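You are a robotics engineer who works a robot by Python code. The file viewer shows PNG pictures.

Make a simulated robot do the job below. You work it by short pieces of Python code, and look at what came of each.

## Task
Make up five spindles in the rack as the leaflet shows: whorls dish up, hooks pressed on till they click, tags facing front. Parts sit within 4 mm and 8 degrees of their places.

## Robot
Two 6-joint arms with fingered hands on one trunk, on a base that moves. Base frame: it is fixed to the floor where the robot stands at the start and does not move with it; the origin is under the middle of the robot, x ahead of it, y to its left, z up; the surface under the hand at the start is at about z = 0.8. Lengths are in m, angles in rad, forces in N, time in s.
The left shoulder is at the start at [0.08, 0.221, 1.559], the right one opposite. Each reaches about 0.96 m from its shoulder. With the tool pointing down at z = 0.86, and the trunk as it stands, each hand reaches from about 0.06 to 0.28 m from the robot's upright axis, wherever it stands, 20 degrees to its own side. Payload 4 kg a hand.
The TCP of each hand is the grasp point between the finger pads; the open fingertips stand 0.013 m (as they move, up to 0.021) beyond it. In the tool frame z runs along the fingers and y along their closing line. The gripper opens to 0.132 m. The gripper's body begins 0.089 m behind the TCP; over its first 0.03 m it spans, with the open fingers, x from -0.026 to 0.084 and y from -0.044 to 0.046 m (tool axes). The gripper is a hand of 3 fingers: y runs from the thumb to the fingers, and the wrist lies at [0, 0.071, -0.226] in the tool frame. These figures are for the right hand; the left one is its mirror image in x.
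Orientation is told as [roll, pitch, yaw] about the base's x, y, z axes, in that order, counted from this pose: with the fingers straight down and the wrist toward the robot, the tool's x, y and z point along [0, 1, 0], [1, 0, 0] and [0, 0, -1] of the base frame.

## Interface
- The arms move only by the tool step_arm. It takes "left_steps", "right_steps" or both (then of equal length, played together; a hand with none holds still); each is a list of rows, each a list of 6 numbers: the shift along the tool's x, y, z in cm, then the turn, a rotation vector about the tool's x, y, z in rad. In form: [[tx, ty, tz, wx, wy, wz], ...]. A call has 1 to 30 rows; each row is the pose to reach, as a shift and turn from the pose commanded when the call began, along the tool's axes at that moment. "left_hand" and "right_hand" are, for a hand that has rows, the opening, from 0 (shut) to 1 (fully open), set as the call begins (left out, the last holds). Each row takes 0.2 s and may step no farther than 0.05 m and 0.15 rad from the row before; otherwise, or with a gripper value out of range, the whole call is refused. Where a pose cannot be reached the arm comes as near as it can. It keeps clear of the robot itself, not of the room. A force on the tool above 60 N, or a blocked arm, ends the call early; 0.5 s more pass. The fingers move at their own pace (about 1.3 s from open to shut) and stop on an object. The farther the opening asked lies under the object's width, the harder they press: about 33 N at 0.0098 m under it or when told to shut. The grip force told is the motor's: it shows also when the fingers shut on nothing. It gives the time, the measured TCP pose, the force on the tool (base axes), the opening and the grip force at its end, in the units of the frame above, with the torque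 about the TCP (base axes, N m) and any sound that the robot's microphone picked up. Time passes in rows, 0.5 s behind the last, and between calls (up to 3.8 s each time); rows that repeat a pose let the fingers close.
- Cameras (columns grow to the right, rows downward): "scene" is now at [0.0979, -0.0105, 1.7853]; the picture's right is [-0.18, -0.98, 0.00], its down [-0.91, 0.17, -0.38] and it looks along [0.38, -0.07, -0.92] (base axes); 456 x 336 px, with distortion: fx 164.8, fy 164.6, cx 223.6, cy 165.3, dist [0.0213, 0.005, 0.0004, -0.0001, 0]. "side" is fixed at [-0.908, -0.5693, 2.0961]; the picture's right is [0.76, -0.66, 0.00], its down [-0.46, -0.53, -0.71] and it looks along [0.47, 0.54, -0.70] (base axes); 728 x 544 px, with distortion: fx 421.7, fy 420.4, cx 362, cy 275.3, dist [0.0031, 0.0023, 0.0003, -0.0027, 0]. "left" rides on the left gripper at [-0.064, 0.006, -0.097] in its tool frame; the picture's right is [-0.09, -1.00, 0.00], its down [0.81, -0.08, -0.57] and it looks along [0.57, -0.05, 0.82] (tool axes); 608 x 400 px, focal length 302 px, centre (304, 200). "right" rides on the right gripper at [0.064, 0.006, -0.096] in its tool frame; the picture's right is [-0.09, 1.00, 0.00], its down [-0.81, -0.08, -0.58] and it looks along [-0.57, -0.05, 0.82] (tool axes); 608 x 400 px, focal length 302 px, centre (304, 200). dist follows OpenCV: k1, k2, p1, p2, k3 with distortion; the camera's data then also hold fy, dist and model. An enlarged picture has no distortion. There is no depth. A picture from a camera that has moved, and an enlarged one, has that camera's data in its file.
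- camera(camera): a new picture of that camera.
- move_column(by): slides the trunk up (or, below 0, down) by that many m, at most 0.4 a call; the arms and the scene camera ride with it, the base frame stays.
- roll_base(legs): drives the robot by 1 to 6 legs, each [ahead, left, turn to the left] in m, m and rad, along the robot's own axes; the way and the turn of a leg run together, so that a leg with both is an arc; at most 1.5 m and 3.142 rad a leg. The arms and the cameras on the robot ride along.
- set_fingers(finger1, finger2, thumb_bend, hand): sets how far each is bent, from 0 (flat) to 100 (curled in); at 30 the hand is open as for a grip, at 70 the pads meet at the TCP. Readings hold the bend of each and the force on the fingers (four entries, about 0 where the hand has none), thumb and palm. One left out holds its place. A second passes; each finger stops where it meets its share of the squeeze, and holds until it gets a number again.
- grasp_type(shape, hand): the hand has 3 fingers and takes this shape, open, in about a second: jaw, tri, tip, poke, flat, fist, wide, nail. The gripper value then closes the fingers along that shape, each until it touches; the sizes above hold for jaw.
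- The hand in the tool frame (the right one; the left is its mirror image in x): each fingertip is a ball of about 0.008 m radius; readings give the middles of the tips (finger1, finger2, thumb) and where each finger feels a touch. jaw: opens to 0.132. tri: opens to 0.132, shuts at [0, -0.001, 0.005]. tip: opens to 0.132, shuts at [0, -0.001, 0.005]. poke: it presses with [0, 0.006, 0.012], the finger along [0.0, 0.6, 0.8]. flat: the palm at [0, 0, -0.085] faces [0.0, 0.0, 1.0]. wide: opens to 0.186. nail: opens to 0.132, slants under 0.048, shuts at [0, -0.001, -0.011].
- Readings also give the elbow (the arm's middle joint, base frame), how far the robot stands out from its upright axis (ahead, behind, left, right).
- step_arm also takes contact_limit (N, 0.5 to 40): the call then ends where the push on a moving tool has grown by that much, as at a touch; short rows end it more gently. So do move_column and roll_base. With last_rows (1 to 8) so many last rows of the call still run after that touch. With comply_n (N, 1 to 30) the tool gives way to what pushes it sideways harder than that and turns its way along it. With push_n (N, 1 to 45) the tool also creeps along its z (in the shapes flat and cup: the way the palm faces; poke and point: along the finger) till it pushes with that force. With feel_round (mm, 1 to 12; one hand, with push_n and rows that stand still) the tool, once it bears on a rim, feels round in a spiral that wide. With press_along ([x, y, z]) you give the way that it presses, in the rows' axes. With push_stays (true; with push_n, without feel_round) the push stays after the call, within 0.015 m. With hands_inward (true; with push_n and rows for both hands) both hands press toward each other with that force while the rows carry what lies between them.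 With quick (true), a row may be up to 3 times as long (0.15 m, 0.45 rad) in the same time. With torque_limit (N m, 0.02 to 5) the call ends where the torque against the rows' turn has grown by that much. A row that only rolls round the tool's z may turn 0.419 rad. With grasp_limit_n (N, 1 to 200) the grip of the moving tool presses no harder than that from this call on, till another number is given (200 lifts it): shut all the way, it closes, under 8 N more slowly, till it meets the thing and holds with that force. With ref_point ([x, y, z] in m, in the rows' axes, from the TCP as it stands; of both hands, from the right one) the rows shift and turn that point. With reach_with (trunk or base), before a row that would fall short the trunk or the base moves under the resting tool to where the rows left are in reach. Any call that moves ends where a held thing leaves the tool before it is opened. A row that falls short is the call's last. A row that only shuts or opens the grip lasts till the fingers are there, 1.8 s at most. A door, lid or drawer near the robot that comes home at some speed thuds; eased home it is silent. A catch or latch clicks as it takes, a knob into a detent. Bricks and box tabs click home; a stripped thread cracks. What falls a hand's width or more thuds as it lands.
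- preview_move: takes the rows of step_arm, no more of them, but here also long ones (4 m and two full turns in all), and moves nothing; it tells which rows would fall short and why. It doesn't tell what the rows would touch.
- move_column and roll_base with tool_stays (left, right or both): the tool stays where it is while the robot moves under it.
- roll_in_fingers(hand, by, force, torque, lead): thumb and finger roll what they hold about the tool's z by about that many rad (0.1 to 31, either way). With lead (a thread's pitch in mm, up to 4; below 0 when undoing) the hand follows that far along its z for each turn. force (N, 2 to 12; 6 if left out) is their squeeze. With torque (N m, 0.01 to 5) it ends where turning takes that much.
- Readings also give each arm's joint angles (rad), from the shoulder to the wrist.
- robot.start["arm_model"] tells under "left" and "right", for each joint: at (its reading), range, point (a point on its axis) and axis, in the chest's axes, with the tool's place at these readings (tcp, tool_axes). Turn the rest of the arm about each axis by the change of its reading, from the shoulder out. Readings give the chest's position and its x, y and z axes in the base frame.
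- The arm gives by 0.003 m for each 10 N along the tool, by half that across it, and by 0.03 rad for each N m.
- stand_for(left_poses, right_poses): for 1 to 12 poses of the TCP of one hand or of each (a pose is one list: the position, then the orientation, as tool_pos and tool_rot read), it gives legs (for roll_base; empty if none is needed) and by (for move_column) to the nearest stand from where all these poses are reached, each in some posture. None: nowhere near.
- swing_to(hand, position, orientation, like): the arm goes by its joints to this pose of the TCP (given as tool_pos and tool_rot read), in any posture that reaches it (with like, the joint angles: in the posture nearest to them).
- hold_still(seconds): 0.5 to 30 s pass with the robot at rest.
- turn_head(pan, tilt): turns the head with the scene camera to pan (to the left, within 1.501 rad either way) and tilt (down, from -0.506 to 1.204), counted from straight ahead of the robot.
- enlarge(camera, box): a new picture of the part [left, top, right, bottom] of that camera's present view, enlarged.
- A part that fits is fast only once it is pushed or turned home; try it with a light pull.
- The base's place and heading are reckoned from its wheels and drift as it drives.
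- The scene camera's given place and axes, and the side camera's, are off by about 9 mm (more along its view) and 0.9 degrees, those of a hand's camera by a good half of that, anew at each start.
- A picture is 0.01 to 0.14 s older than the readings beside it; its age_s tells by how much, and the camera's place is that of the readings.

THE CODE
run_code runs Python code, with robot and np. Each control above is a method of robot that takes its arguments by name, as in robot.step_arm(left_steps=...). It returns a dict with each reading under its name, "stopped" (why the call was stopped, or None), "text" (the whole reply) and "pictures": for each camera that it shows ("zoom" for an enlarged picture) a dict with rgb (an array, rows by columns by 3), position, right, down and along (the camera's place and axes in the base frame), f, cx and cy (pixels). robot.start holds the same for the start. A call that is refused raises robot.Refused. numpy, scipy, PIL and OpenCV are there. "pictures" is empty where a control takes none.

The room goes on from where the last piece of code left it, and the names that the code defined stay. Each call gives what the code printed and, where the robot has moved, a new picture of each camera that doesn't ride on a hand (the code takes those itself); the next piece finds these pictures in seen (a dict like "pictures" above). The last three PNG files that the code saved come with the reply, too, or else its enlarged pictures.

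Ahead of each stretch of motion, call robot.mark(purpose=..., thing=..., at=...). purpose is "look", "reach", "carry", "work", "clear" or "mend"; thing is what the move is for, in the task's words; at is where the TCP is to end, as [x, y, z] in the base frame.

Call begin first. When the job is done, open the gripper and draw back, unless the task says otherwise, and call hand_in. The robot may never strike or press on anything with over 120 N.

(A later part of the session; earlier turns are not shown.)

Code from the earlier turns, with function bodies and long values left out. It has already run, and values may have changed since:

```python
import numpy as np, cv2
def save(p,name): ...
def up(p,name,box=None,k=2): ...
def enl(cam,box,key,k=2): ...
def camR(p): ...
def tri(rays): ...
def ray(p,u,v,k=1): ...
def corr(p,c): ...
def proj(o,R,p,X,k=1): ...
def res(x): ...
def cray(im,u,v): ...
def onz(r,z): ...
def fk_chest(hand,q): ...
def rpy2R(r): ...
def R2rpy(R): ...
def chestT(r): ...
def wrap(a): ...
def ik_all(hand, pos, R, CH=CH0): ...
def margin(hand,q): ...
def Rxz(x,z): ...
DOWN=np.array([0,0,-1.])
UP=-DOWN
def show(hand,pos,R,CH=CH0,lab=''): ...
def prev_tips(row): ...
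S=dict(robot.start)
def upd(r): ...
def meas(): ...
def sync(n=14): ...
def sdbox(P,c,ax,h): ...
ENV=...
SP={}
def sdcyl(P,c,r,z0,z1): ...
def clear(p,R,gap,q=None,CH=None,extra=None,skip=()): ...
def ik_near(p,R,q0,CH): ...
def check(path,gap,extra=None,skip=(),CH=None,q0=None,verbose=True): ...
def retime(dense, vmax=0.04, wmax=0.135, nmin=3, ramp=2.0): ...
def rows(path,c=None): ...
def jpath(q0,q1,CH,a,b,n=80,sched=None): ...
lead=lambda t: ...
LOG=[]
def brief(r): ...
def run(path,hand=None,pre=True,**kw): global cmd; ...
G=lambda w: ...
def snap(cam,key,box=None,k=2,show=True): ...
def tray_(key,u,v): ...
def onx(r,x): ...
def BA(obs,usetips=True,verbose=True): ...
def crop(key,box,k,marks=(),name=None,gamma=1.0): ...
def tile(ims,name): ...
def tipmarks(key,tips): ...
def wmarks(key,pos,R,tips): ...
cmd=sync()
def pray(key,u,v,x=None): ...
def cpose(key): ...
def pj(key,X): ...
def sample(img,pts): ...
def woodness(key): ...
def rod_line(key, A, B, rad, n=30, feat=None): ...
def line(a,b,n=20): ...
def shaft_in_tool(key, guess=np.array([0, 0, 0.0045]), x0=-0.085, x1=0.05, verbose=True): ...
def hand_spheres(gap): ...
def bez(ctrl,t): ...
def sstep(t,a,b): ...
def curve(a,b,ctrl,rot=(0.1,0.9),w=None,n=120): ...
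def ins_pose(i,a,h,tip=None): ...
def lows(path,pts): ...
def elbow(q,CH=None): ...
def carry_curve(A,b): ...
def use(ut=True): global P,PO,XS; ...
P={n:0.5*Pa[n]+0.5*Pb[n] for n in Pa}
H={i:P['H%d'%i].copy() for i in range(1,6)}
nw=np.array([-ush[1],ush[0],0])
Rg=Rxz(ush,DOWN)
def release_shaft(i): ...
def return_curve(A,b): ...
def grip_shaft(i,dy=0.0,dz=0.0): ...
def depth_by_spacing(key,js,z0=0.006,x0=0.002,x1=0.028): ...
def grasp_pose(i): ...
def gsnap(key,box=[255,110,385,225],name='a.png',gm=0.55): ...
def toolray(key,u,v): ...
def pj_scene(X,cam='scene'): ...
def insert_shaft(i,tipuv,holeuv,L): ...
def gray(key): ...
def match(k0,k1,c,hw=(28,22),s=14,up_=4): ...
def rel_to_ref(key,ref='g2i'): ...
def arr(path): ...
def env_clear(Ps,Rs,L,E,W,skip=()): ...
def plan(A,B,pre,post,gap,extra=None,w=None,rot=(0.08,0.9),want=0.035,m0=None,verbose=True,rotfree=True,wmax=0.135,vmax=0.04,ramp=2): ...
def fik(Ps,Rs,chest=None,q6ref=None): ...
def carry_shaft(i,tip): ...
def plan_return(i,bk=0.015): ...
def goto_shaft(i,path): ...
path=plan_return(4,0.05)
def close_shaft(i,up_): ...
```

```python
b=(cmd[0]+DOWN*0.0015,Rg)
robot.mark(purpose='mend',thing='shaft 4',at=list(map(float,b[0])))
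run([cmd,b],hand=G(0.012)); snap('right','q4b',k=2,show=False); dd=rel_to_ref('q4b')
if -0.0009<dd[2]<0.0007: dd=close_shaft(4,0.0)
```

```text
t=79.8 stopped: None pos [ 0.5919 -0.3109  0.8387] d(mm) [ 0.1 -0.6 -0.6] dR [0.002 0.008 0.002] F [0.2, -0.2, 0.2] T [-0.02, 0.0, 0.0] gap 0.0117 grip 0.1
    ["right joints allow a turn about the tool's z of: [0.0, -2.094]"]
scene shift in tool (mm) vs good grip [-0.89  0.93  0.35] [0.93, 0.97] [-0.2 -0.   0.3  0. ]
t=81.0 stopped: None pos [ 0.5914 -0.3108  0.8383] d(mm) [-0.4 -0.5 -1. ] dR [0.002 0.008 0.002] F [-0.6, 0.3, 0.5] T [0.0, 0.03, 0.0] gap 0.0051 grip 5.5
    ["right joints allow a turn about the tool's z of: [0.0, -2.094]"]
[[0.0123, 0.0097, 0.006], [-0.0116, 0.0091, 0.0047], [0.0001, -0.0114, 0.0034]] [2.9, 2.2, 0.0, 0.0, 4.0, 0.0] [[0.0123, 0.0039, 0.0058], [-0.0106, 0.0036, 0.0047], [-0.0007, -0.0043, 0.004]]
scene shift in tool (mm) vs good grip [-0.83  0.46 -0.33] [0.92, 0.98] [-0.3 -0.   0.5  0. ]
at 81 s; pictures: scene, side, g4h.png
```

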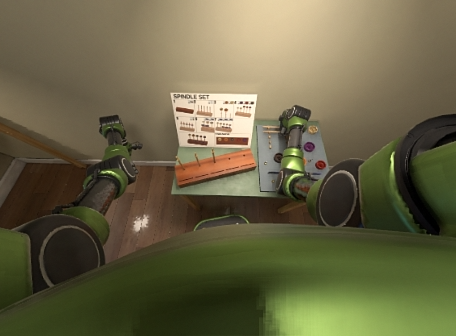

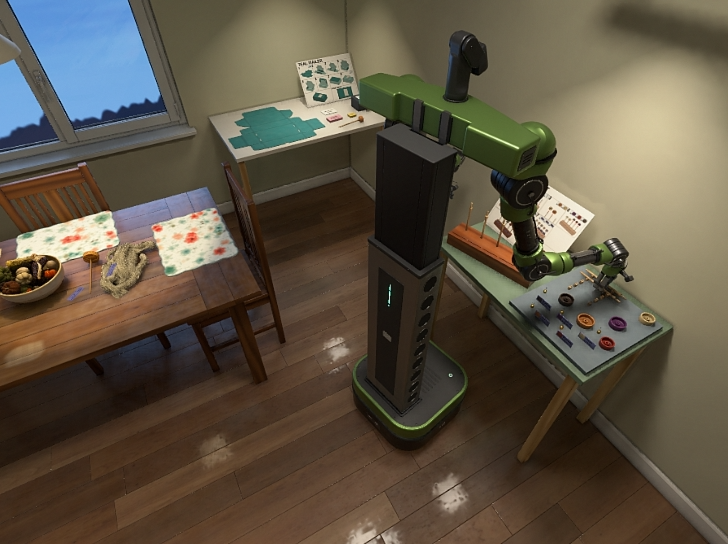

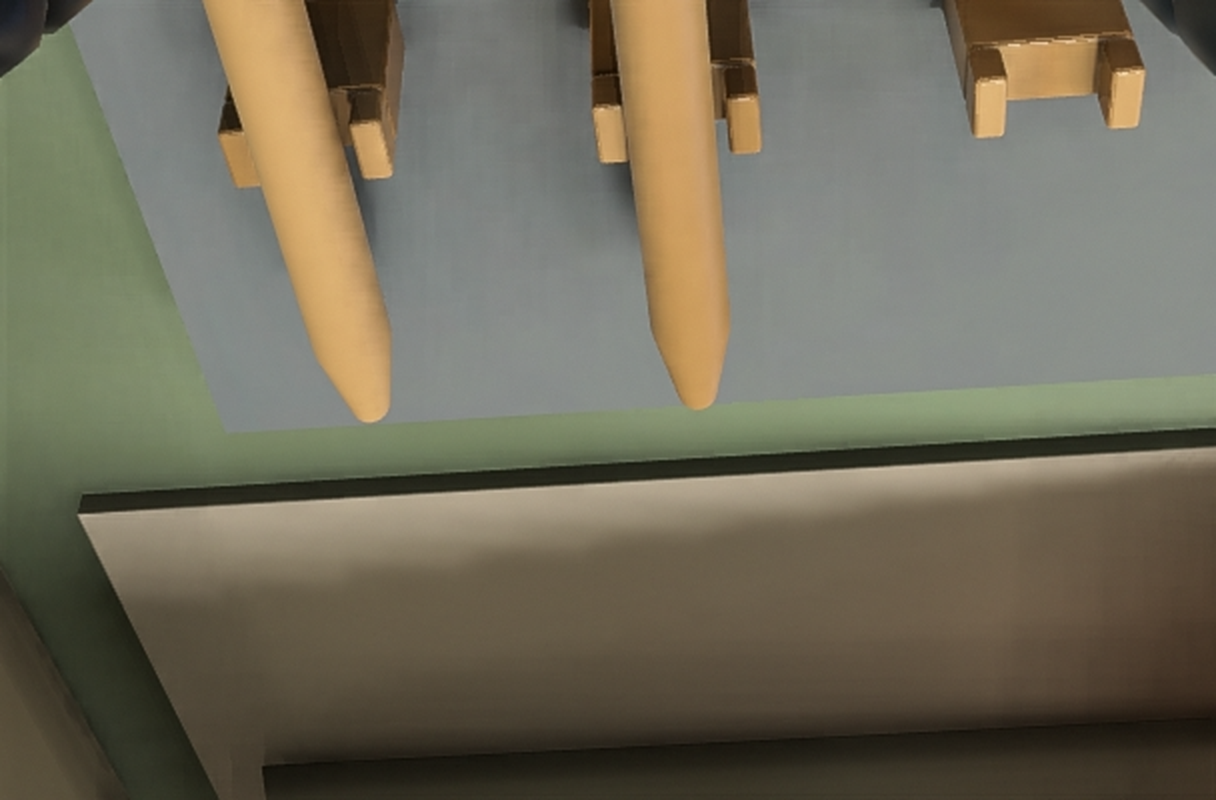

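```python
tip=onz(toolray('g4h',698,401),0.0053); print(tip)
carry_shaft(4,tip); print(S.get('right_touch'))
```

```text
[-0.1094 -0.0014  0.0053]
rows 25 elbow 0.033 jm 0.14 dq 0.15 qend [ 0.35 -0.29 -0.    1.72  1.55 -1.72 -0.14] {'rack': 0.028, 'leaf': 0.057, 'trayparts': 0.035}
[0.844 0.867 0.885 0.896 0.904 0.91  0.914 0.918 0.92  0.92  0.92  0.919 0.917 0.914 0.911 0.908 0.904 0.901 0.899 0.896 0.895 0.893 0.891 0.885 0.877] [array([-0.    ,  0.    ,  0.0089]), array([-0.0006,  0.0019,  0.0325])]
t=86.6 stopped: None pos [0.456  0.025  0.9856] d(mm) [-0.3  0.3  0.7] dR [ 0.003 -0.    -0.005] F [-0.4, 0.0, -0.6] T [0.02, -0.02, -0.03] gap 0.0056 grip 5.0
    ["right joints allow a turn about the tool's z of: [2.094, -2.618]"]
[[0.0112, 0.009, 0.0046], [-0.0116, 0.0091, 0.0047], [0.0001, -0.0114, 0.0034]] [2.3, 2.2, 0.0, 0.0, 4.5, 0.1]
[[0.0112, 0.0032, 0.0056], [-0.0128, 0.0039, 0.0057], [-0.0003, -0.0038, 0.0042]]
at 87 s; pictures: scene, side, i4z.png
```

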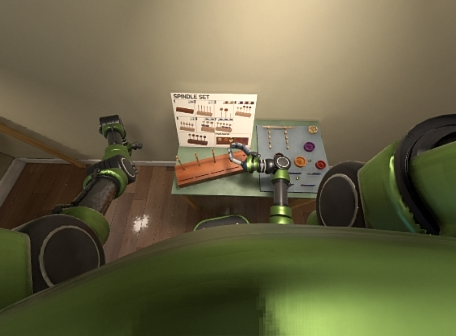

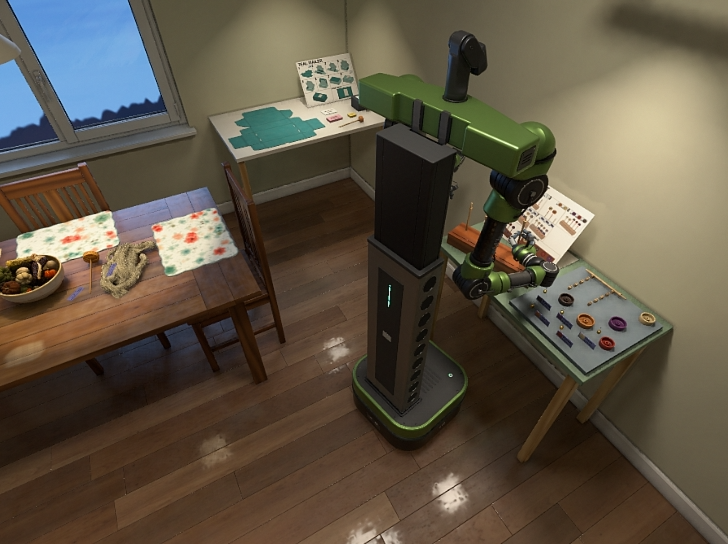

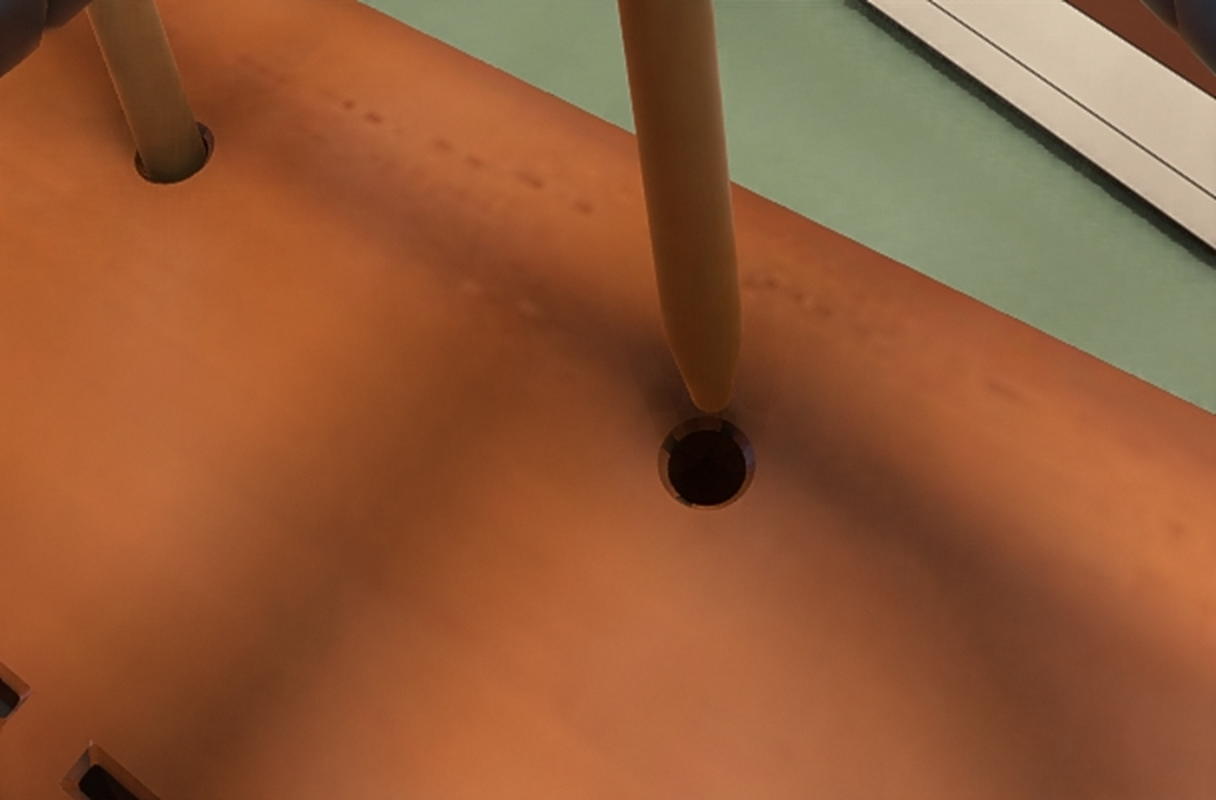

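```python
r=insert_shaft(4,(712,403),(707,463),0.1094)
snap('right','i4d',k=2)
```

```text
tip [-0.1094 -0.      0.005 ] hole [-0.1237 -0.0013  0.0067] dl [0.0005 0.002  0.    ] h 0.014264465861904718
t=90.2 stopped: stopped in row 14 (right hand): the force on the tool changed by as much as was asked; the commanded pose now lies on the row's line, as far along as the tool got pos [0.4567 0.026  0.9212] d(mm) [-1.1 -0.8  0.6] dR [ 0.001  0.001 -0.005] F [-0.2, 0.4, -0.3] T [0.0, 0.01, 0.0] gap 0.0057 grip 4.7
    ["right joints allow a turn about the tool's z of: [2.094, -2.443]", "stopped in row 14 (right hand): the force on the tool changed by as much as was asked; the commanded pose now lies on the row's line, as far along as the tool got"]
depth 0.05002073957218739
at 90 s; pictures: scene, side, i4d.png
```

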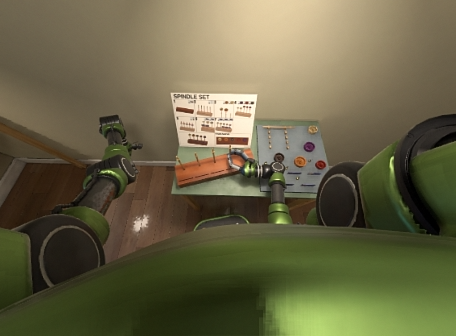

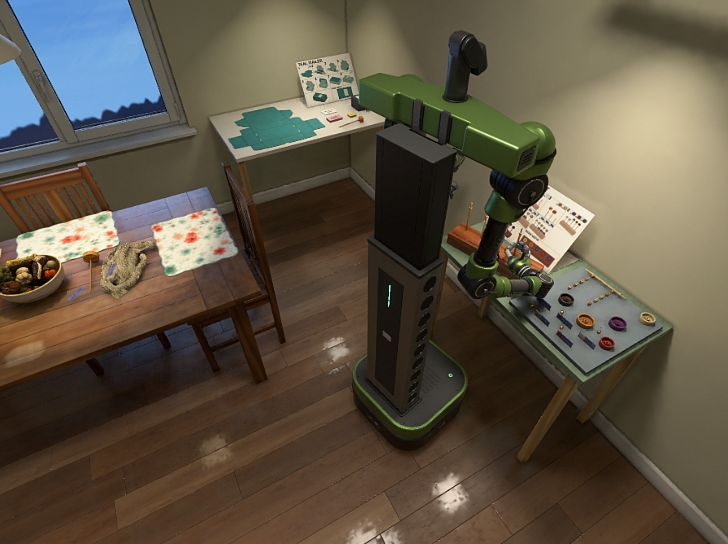

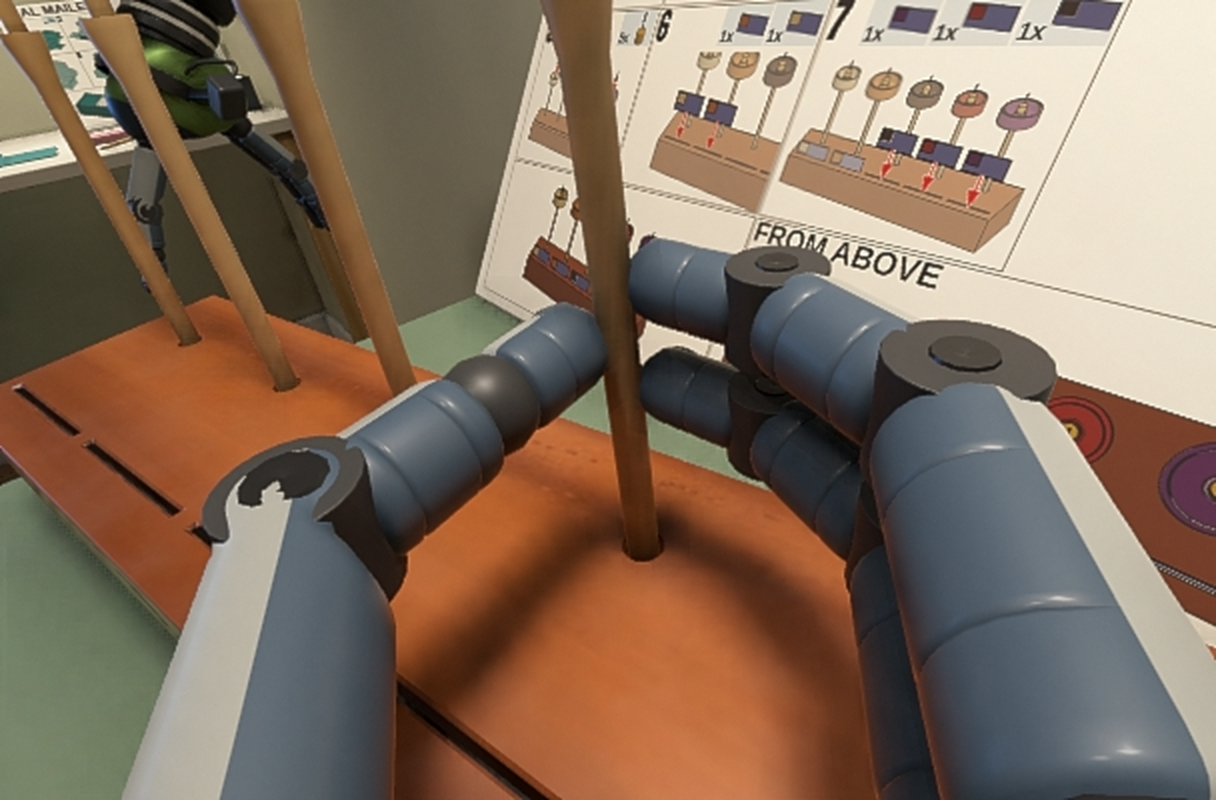

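```python
SP[4]=(1.012,0)
def release_shaft(i):
    A=cmd; back=-A[1][:,2]; e=A[0]+back*0.028+UP*0.004
    robot.mark(purpose='clear',thing='shaft %d'%i,at=list(map(float,e)))
    return run([A,(A[0]+back*0.002,A[1]),(A[0]+back*0.011,A[1]),(A[0]+back*0.022+UP*0.002,A[1]),(e,A[1])],hand=G(0.0175))
release_shaft(4)
ENV['wall']=lambda P:0.753-P@nw
print(clear(*grasp_pose(5),0.0175))
A=cmd; b=grasp_pose(5); b0=(b[0]+UP*0.025,b[1])
path=plan(A,b0,[A[0]+UP*0.02-A[1][:,2]*0.01],[b0[0]+UP*0.1-nw*0.01,b0[0]+UP*0.05],0.0175,rot=(0.03,0.82),want=0.05)
print([round(clear(p,R,0.0175)['wall'],3) for p,R in path[-8:]])
dd=goto_shaft(5,path)
```

```text
t=92.4 stopped: None pos [0.4355 0.0088 0.9242] d(mm) [-0.5 -0.4 -0.4] dR [ 0.001  0.001 -0.005] F [-0.1, -0.9, 0.4] T [0.03, 0.03, -0.05] gap 0.0156 grip 0.1
    ["right joints allow a turn about the tool's z of: [2.269, -0.873]"]
{'table': 0.025799999999999955, 'wall': 0.014241316717464897, 'rack': 0.20793590500838954, 'leaf': 0.1330557901918001, 'trayparts': -0.018199999999999966, 'sp1': 0.5160591850248466, 'sp2': 0.43477029001955253, 'sp3': 0.3541964636003647, 'sp4': 0.27410589633594307}
rows 25 elbow 0.052 jm 0.11 dq 0.17 qend [ 0.43  0.41 -0.    1.2   0.17 -0.94  2.87] {'wall': 0.018, 'rack': 0.049, 'trayparts': 0.039, 'sp4': 0.024}
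[0.086, 0.07, 0.056, 0.043, 0.032, 0.018, 0.014, 0.014]
t=97.8 stopped: None pos [ 0.6251 -0.3177  0.8643] d(mm) [-1.2 -0.1  0.5] dR [-0.001  0.003 -0.001] F [-0.2, 0.4, 0.9] T [0.06, -0.03, -0.02] gap 0.0156 grip 0.0
    ["right joints allow a turn about the tool's z of: [0.0, -1.745]"]
n 29 y(x) slope -0.0020 y0 -0.64 mm radius 4.571
t=99.4 stopped: None pos [ 0.6257 -0.3188  0.8388] d(mm) [-0.9 -1.1 -0.4] dR [-0.004  0.002 -0.001] F [-0.8, -0.4, 0.4] T [-0.01, 0.0, -0.02] gap 0.0156 grip 0.1
    ["right joints allow a turn about the tool's z of: [0.0, -1.571]"]
scene shift in tool (mm) vs good grip [-1.02  1.5  -0.06] [0.92, 0.98] [ 0.1  0.  -0.1 -0. ]
at 99 s; pictures: scene, side, q5.png
```

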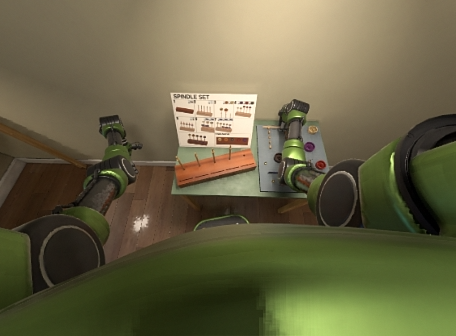

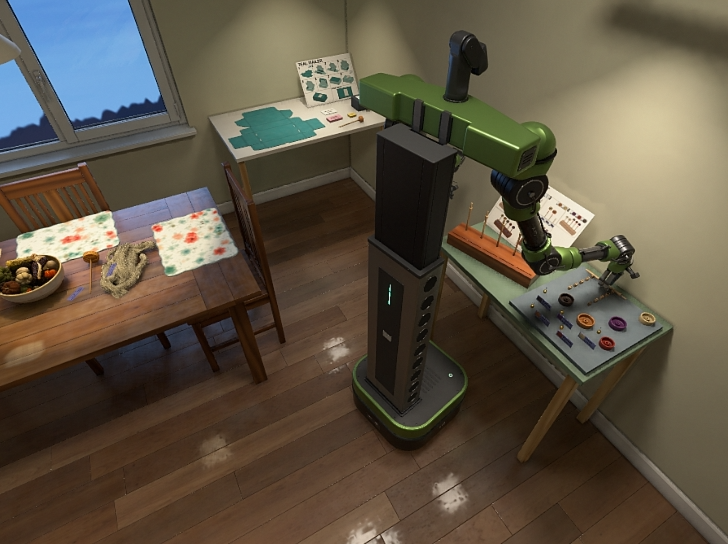

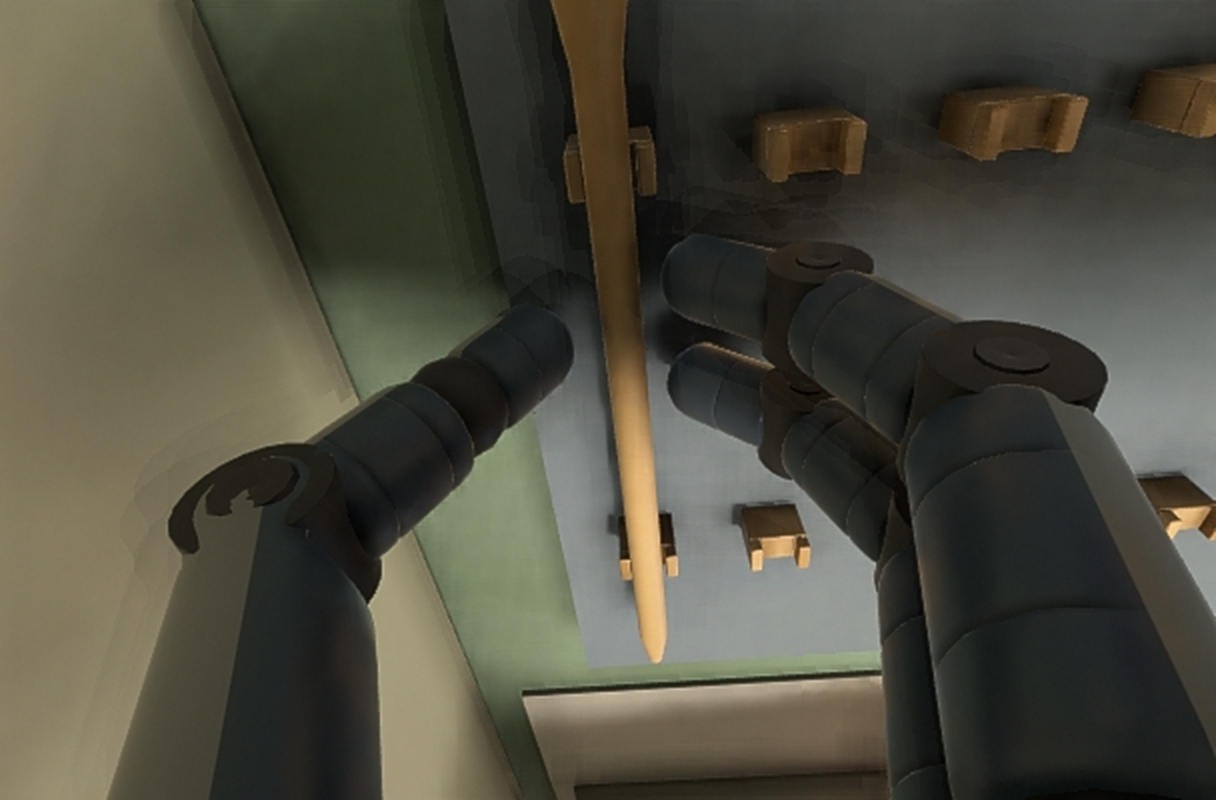

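```python
b=(cmd[0]+Rg[:,1]*0.0008,Rg)
r=run([b]*3,hand=0.0,grasp_limit_n=5); print(S['right_fingertips'],S['right_finger forces'],r.get('right_touch'))
snap('right','g5h',[205,262,415,400],k=2); snap('right','g5i',k=2,show=False); rel_to_ref('g5i')
```

```text
t=100.7 stopped: None pos [ 0.6251 -0.3182  0.839 ] d(mm) [-0.7 -0.7 -0.2] dR [-0.004  0.002 -0.001] F [1.4, 0.6, 0.0] T [0.02, -0.02, 0.0] gap 0.0026 grip 4.8
    ["right joints allow a turn about the tool's z of: [0.0, -1.571]"]
[[0.0124, 0.0096, 0.0059], [-0.0119, 0.0115, 0.0053], [-0.0002, -0.0095, 0.0035]] [3.7, 2.4, 0.1, 0.0, 6.3, 0.0] [[0.0103, 0.0039, 0.0045], [-0.0119, 0.0041, 0.0048], [-0.0001, -0.003, 0.0048]]
scene shift in tool (mm) vs good grip [-0.76  0.47 -0.7 ] [0.91, 0.98] [ 0.1  0.  -0.1 -0. ]
at 101 s; pictures: scene, side, g5h.png
```

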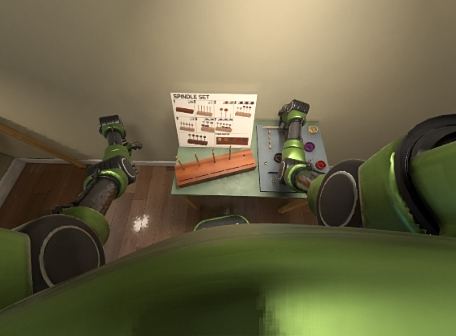

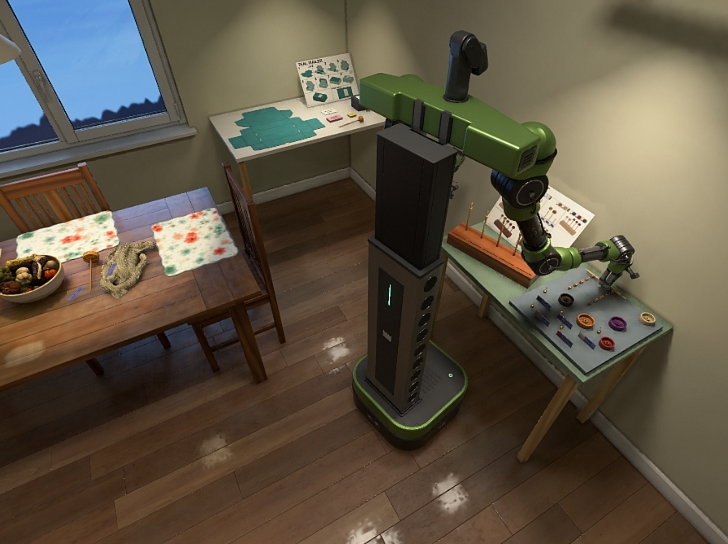

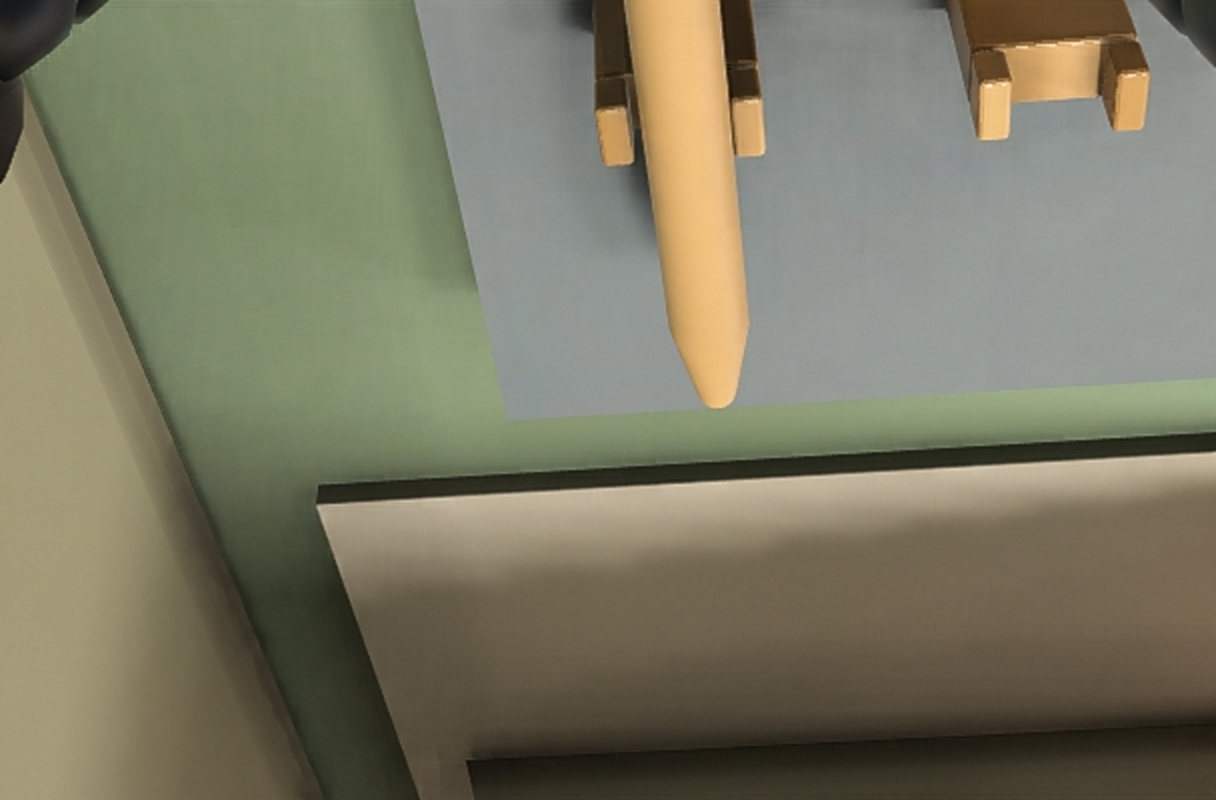

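```python
tip=onz(toolray('g5h',718,399),0.0053); print(tip)
carry_shaft(5,tip); print(S.get('right_touch'))
```

```text
[-0.1092  0.0006  0.0053]
rows 24 elbow 0.061 jm 0.13 dq 0.16 qend [ 0.58 -0.3  -0.    1.73  1.54 -1.77 -0.15] {'wall': 0.025, 'rack': 0.029, 'trayparts': 0.031}
[0.844 0.867 0.88  0.887 0.891 0.894 0.896 0.897 0.897 0.897 0.896 0.895 0.894 0.893 0.891 0.891 0.89  0.89  0.891 0.892 0.893 0.892 0.885 0.877] [array([-0.    ,  0.    ,  0.0088]), array([-0.0013,  0.0014,  0.0323])]
t=106.6 stopped: None pos [ 0.4594 -0.0552  0.9844] d(mm) [-0.8 -0.3 -0.2] dR [ 0.001  0.005 -0.001] F [-0.6, -0.1, 0.6] T [0.02, -0.02, 0.02] gap 0.0026 grip 4.6
    ["right joints allow a turn about the tool's z of: [1.745, -1.047]"]
[[0.0124, 0.0096, 0.0059], [-0.0119, 0.0115, 0.0053], [-0.0002, -0.0095, 0.0035]] [3.1, 3.0, 0.0, 0.1, 5.8, 0.1]
[[0.0102, 0.0044, 0.0049], [-0.0123, 0.0055, 0.0052], [-0.0002, -0.0041, 0.0051]]
at 107 s; pictures: scene, side, i5z.png
```

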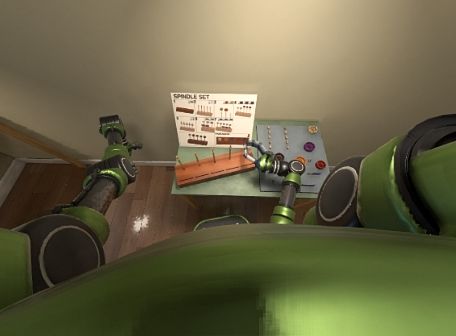

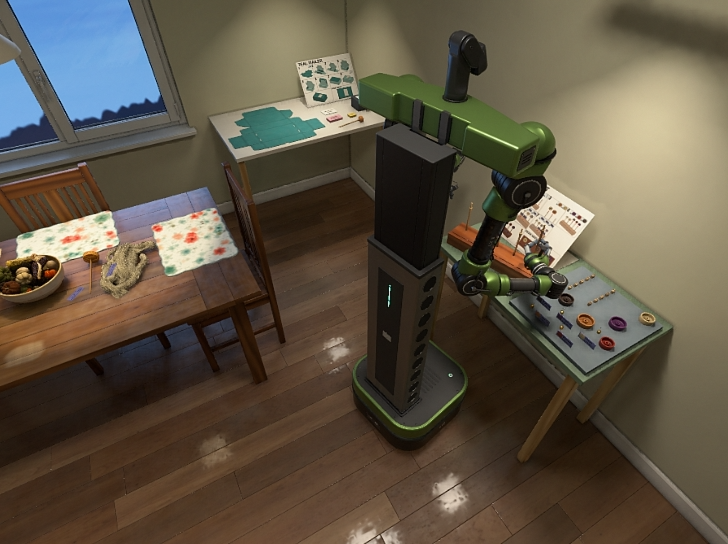

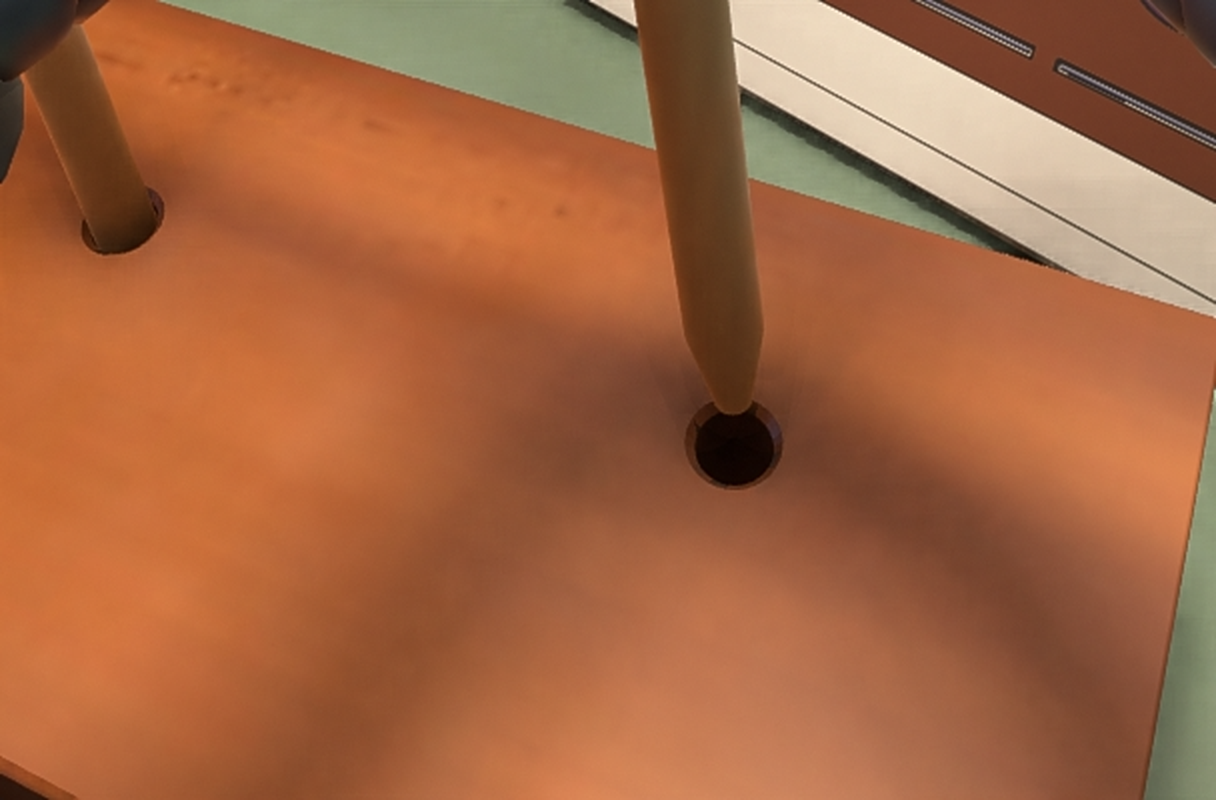

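```python
r=insert_shaft(5,(734,406),(734,444),0.1092)
snap('right','i5d',k=2)
```

```text
tip [-0.1092  0.0022  0.0044] hole [-0.1229  0.0018  0.0082] dl [0.0032 0.0022 0.    ] h 0.013741377198816573
t=109.9 stopped: stopped in row 14 (right hand): the force on the tool changed by as much as was asked; the commanded pose now lies on the row's line, as far along as the tool got pos [ 0.4615 -0.0528  0.9257] d(mm) [-1.  -0.3 -1.4] dR [ 0.003  0.005 -0.002] F [0.5, -2.3, -1.8] T [-0.02, -0.01, 0.02] gap 0.0028 grip 5.2
    ["right joints allow a turn about the tool's z of: [2.094, -1.222]", "stopped in row 14 (right hand): the force on the tool changed by as much as was asked; the commanded pose now lies on the row's line, as far along as the tool got"]
depth 0.04384715144677659
at 110 s; pictures: scene, side, i5d.png
```

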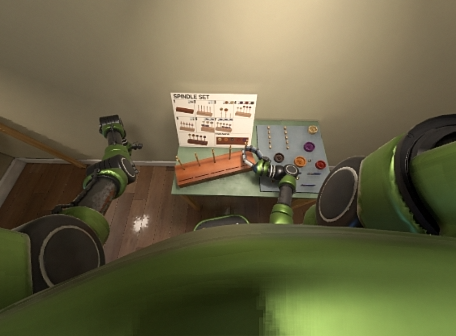

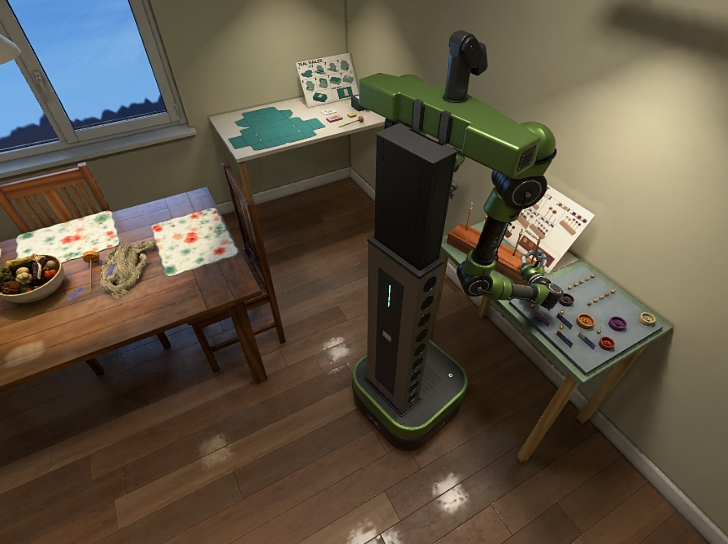

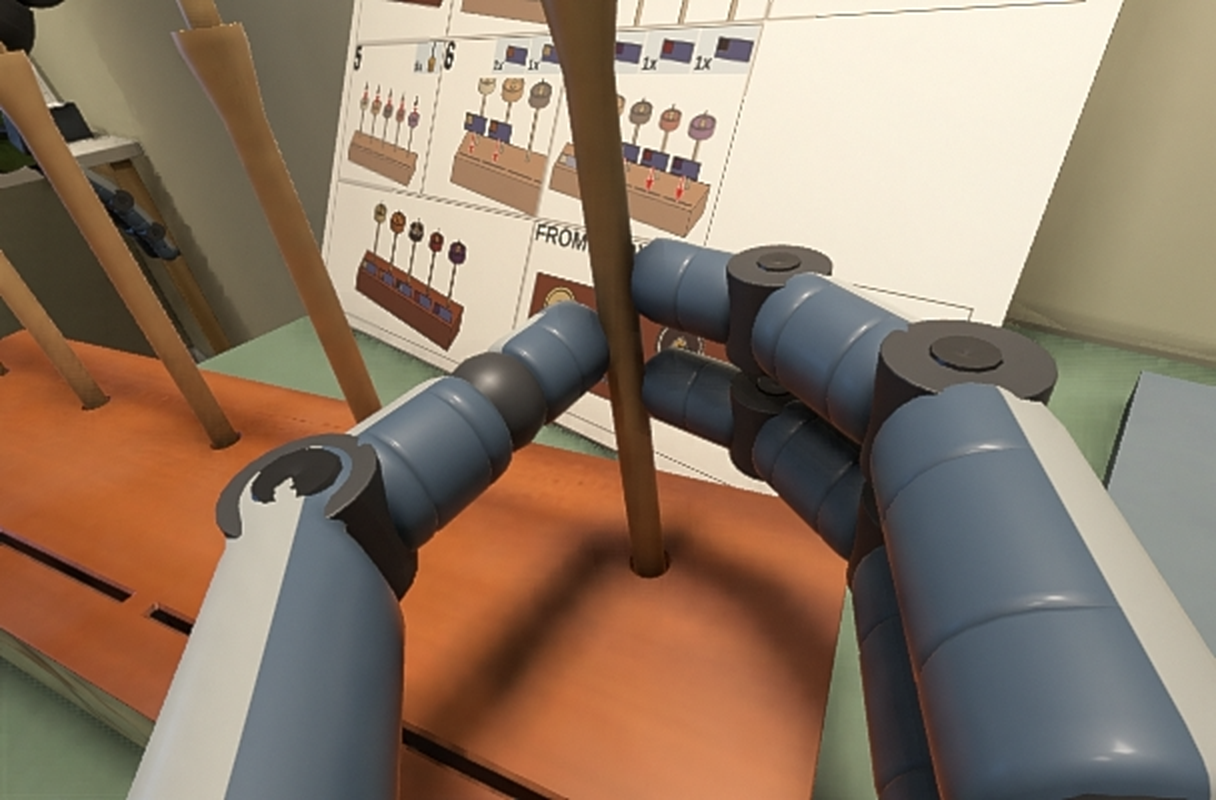

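```python
SP[5]=(1.012,0)
release_shaft(5)
snap('right','rel5',k=2)
def Rtop(yaw): return rpy2R([0,0,yaw])
WP={n:P[n].copy() for n in ['Wmap','Wor','Wwal','Wred','Wpur']}; print(WP,P['trayBL'])
for n,p_ in WP.items():
    out=[]
    for yaw in (-1.6,-2.0,-2.4,-2.8,-3.1,-3.4):
        ps=np.array([p_]); Rs=np.array([Rtop(yaw)]); Q,E,W,eb,jm=fik(ps,Rs,q6ref=1.5); cl=env_clear(ps,Rs,hand_spheres(0.066),E,W)
        out.append('%.1f: jm %.2f eb %.2f wall %.3f'%(yaw,jm[0],eb[0],cl['wall'][0]))
    print(n,' | '.join(out))
for i in range(1,6):
    out=[]
    for yaw in (-1.2,-1.6,-2.0,-2.3,-2.6):
        ps=np.array([[H[i][0]-0.03,H[i][1],1.04]]); Rs=np.array([Rtop(yaw)]); Q,E,W,eb,jm=fik(ps,Rs,q6ref=1.5)
        out.append('%.1f: jm %.2f q5 %.2f q6 %.2f eb %.2f'%(yaw,jm[0],Q[0,5],Q[0,6],eb[0]))
    print(i,' | '.join(out))
```

```text
t=112.2 stopped: None pos [ 0.4384 -0.0658  0.9312] d(mm) [0.4 0.1 0.1] dR [ 0.002  0.005 -0.   ] F [-0.3, 0.7, 0.4] T [0.02, 0.0, -0.03] gap 0.0184 grip 0.1
    ["right joints allow a turn about the tool's z of: [1.92, -1.047]"]
{'Wmap': array([ 0.5724, -0.5038,  0.8323]), 'Wor': array([ 0.3848, -0.3555,  0.8323]), 'Wwal': array([ 0.4294, -0.2488,  0.8326]), 'Wred': array([ 0.3467, -0.4587,  0.8325]), 'Wpur': array([ 0.4654, -0.4412,  0.8324])} [ 0.6782 -0.1879  0.8157]
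Wmap -1.6: jm -0.59 eb 0.43 wall 0.000 | -2.0: jm -0.18 eb 0.43 wall 0.003 | -2.4: jm 0.08 eb 0.43 wall 0.016 | -2.8: jm 0.32 eb 0.42 wall 0.028 | -3.1: jm 0.50 eb 0.41 wall 0.021 | -3.4: jm 0.59 eb 0.39 wall 0.019
Wor -1.6: jm -0.08 eb 0.25 wall 0.215 | -2.0: jm 0.11 eb 0.24 wall 0.218 | -2.4: jm 0.33 eb 0.21 wall 0.230 | -2.8: jm 0.58 eb 0.19 wall 0.242 | -3.1: jm 0.76 eb 0.17 wall 0.235 | -3.4: jm 0.50 eb 0.15 wall 0.233
Wwal -1.6: jm 0.03 eb 0.20 wall 0.193 | -2.0: jm 0.25 eb 0.18 wall 0.196 | -2.4: jm 0.50 eb 0.15 wall 0.209 | -2.8: jm 0.75 eb 0.13 wall 0.220 | -3.1: jm 0.53 eb 0.11 wall 0.214 | -3.4: jm 0.13 eb 0.09 wall 0.212
Wred -1.6: jm -0.09 eb 0.32 wall 0.230 | -2.0: jm 0.05 eb 0.30 wall 0.233 | -2.4: jm 0.25 eb 0.28 wall 0.246 | -2.8: jm 0.48 eb 0.26 wall 0.258 | -3.1: jm 0.66 eb 0.24 wall 0.251 | -3.4: jm 0.75 eb 0.22 wall 0.249
Wpur -1.6: jm 0.11 eb 0.38 wall 0.118 | -2.0: jm 0.25 eb 0.35 wall 0.121 | -2.4: jm 0.44 eb 0.32 wall 0.134 | -2.8: jm 0.67 eb 0.29 wall 0.145 | -3.1: jm 0.83 eb 0.27 wall 0.138 | -3.4: jm 0.53 eb 0.26 wall 0.137
1 -1.2: jm 0.15 q5 -1.86 q6 2.19 eb 0.16 | -1.6: jm 0.32 q5 -1.69 q6 2.50 eb 0.14 | -2.0: jm 0.16 q5 -1.57 q6 2.85 eb 0.13 | -2.3: jm -0.12 q5 -1.54 q6 3.12 eb 0.12 | -2.6: jm -0.39 q5 -1.56 q6 3.39 eb 0.12
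2 -1.2: jm 0.03 q5 -1.98 q6 2.12 eb 0.15 | -1.6: jm 0.22 q5 -1.79 q6 2.41 eb 0.13 | -2.0: jm 0.27 q5 -1.65 q6 2.73 eb 0.12 | -2.3: jm 0.01 q5 -1.59 q6 2.99 eb 0.11 | -2.6: jm -0.26 q5 -1.59 q6 3.27 eb 0.11
3 -1.2: jm -0.10 q5 -2.10 q6 2.03 eb 0.15 | -1.6: jm 0.11 q5 -1.90 q6 2.29 eb 0.13 | -2.0: jm 0.28 q5 -1.73 q6 2.59 eb 0.11 | -2.3: jm 0.16 q5 -1.64 q6 2.84 eb 0.11 | -2.6: jm -0.11 q5 -1.61 q6 3.11 eb 0.10
4 -1.2: jm -0.23 q5 -2.23 q6 1.91 eb 0.16 | -1.6: jm -0.01 q5 -2.02 q6 2.16 eb 0.14 | -2.0: jm 0.18 q5 -1.83 q6 2.44 eb 0.11 | -2.3: jm 0.24 q5 -1.71 q6 2.67 eb 0.10 | -2.6: jm 0.08 q5 -1.63 q6 2.93 eb 0.10
5 -1.2: jm -0.36 q5 -2.36 q6 1.77 eb 0.18 | -1.6: jm -0.14 q5 -2.15 q6 2.02 eb 0.16 | -2.0: jm 0.07 q5 -1.94 q6 2.28 eb 0.13 | -2.3: jm 0.21 q5 -1.80 q6 2.49 eb 0.12 | -2.6: jm 0.21 q5 -1.69 q6 2.73 eb 0.10
at 112 s; pictures: scene, side, rel5.png
```

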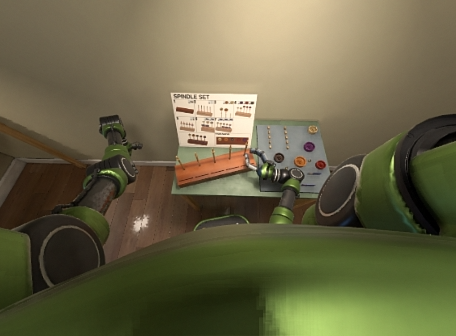

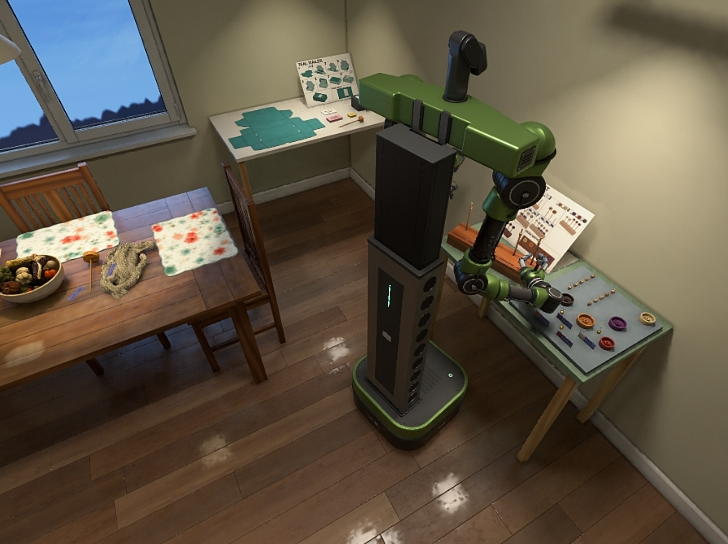

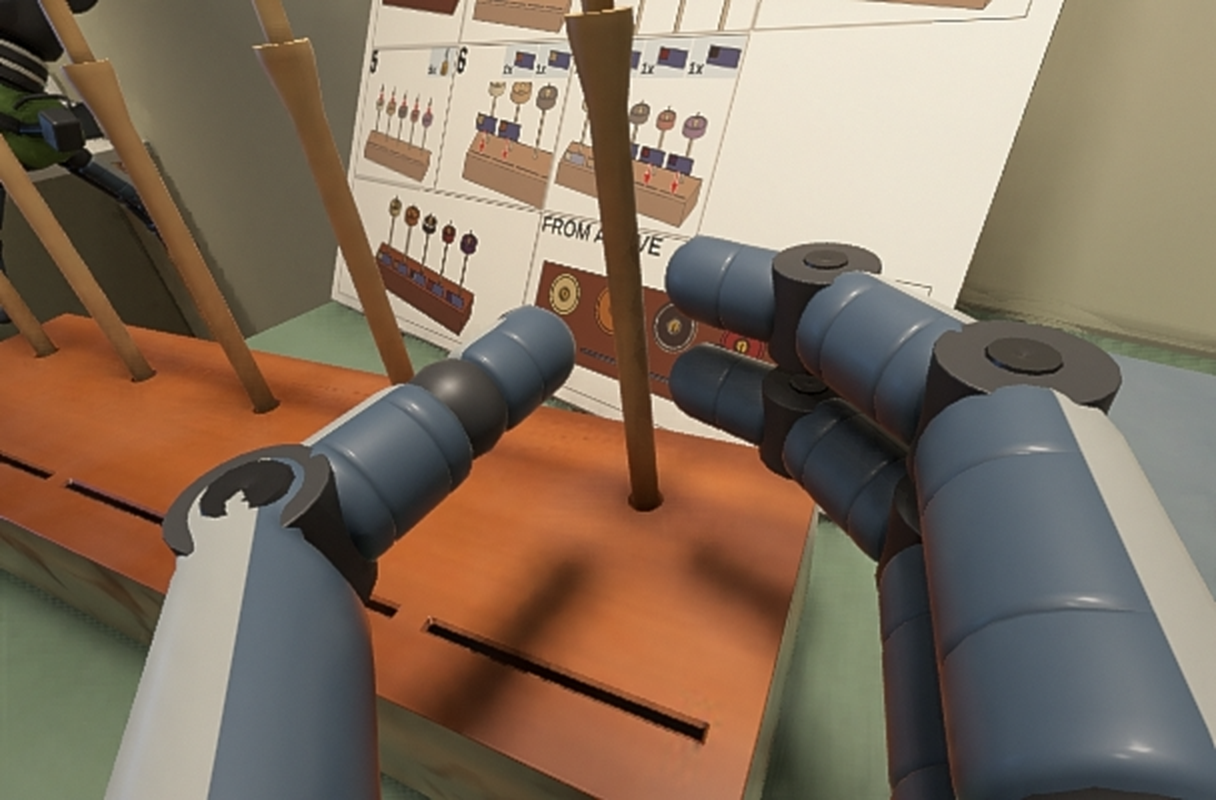

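```python
ZT=0.8150
A=cmd; Rw=Rtop(-2.8); gp=np.array([WP['Wmap'][0],WP['Wmap'][1],ZT+0.012+0.0047]); b0=(gp+UP*0.04,Rw)
path=plan(A,b0,[A[0]-A[1][:,2]*0.02+UP*0.015+np.array([0,-0.02,0])],[b0[0]+UP*0.05],0.066,rot=(0.05,0.9),want=0.045)
robot.mark(purpose='reach',thing='maple whorl',at=list(map(float,gp)))
run(path,hand=G(0.066))
snap('right','wm0',k=2)
c=pj_scene(H[3]+UP*0.08); snap('scene','pegs_c',[c[0]-48,c[1]-36,c[0]+48,c[1]+36],k=3)
snap('side','pegs_s',[445,190,565,280],k=2)
```

```text
rows 20 elbow 0.086 jm 0.11 dq 0.22 qend [ 0.81  0.77 -0.    0.61  0.69 -1.16  1.78] {'wall': 0.037, 'trayparts': 0.037, 'sp5': 0.039}
t=117.3 stopped: None pos [ 0.5724 -0.5056  0.8719] d(mm) [ 0.  -1.8  0.2] dR [ 0.002 -0.002  0.004] F [-0.3, 0.0, 0.4] T [-0.02, 0.01, 0.05] gap 0.0657 grip 0.1
    ["right joints allow a turn about the tool's z of: [0.873, -0.175]"]
at 117 s; pictures: scene, side, wm0.png, pegs_c.png, pegs_s.png
```

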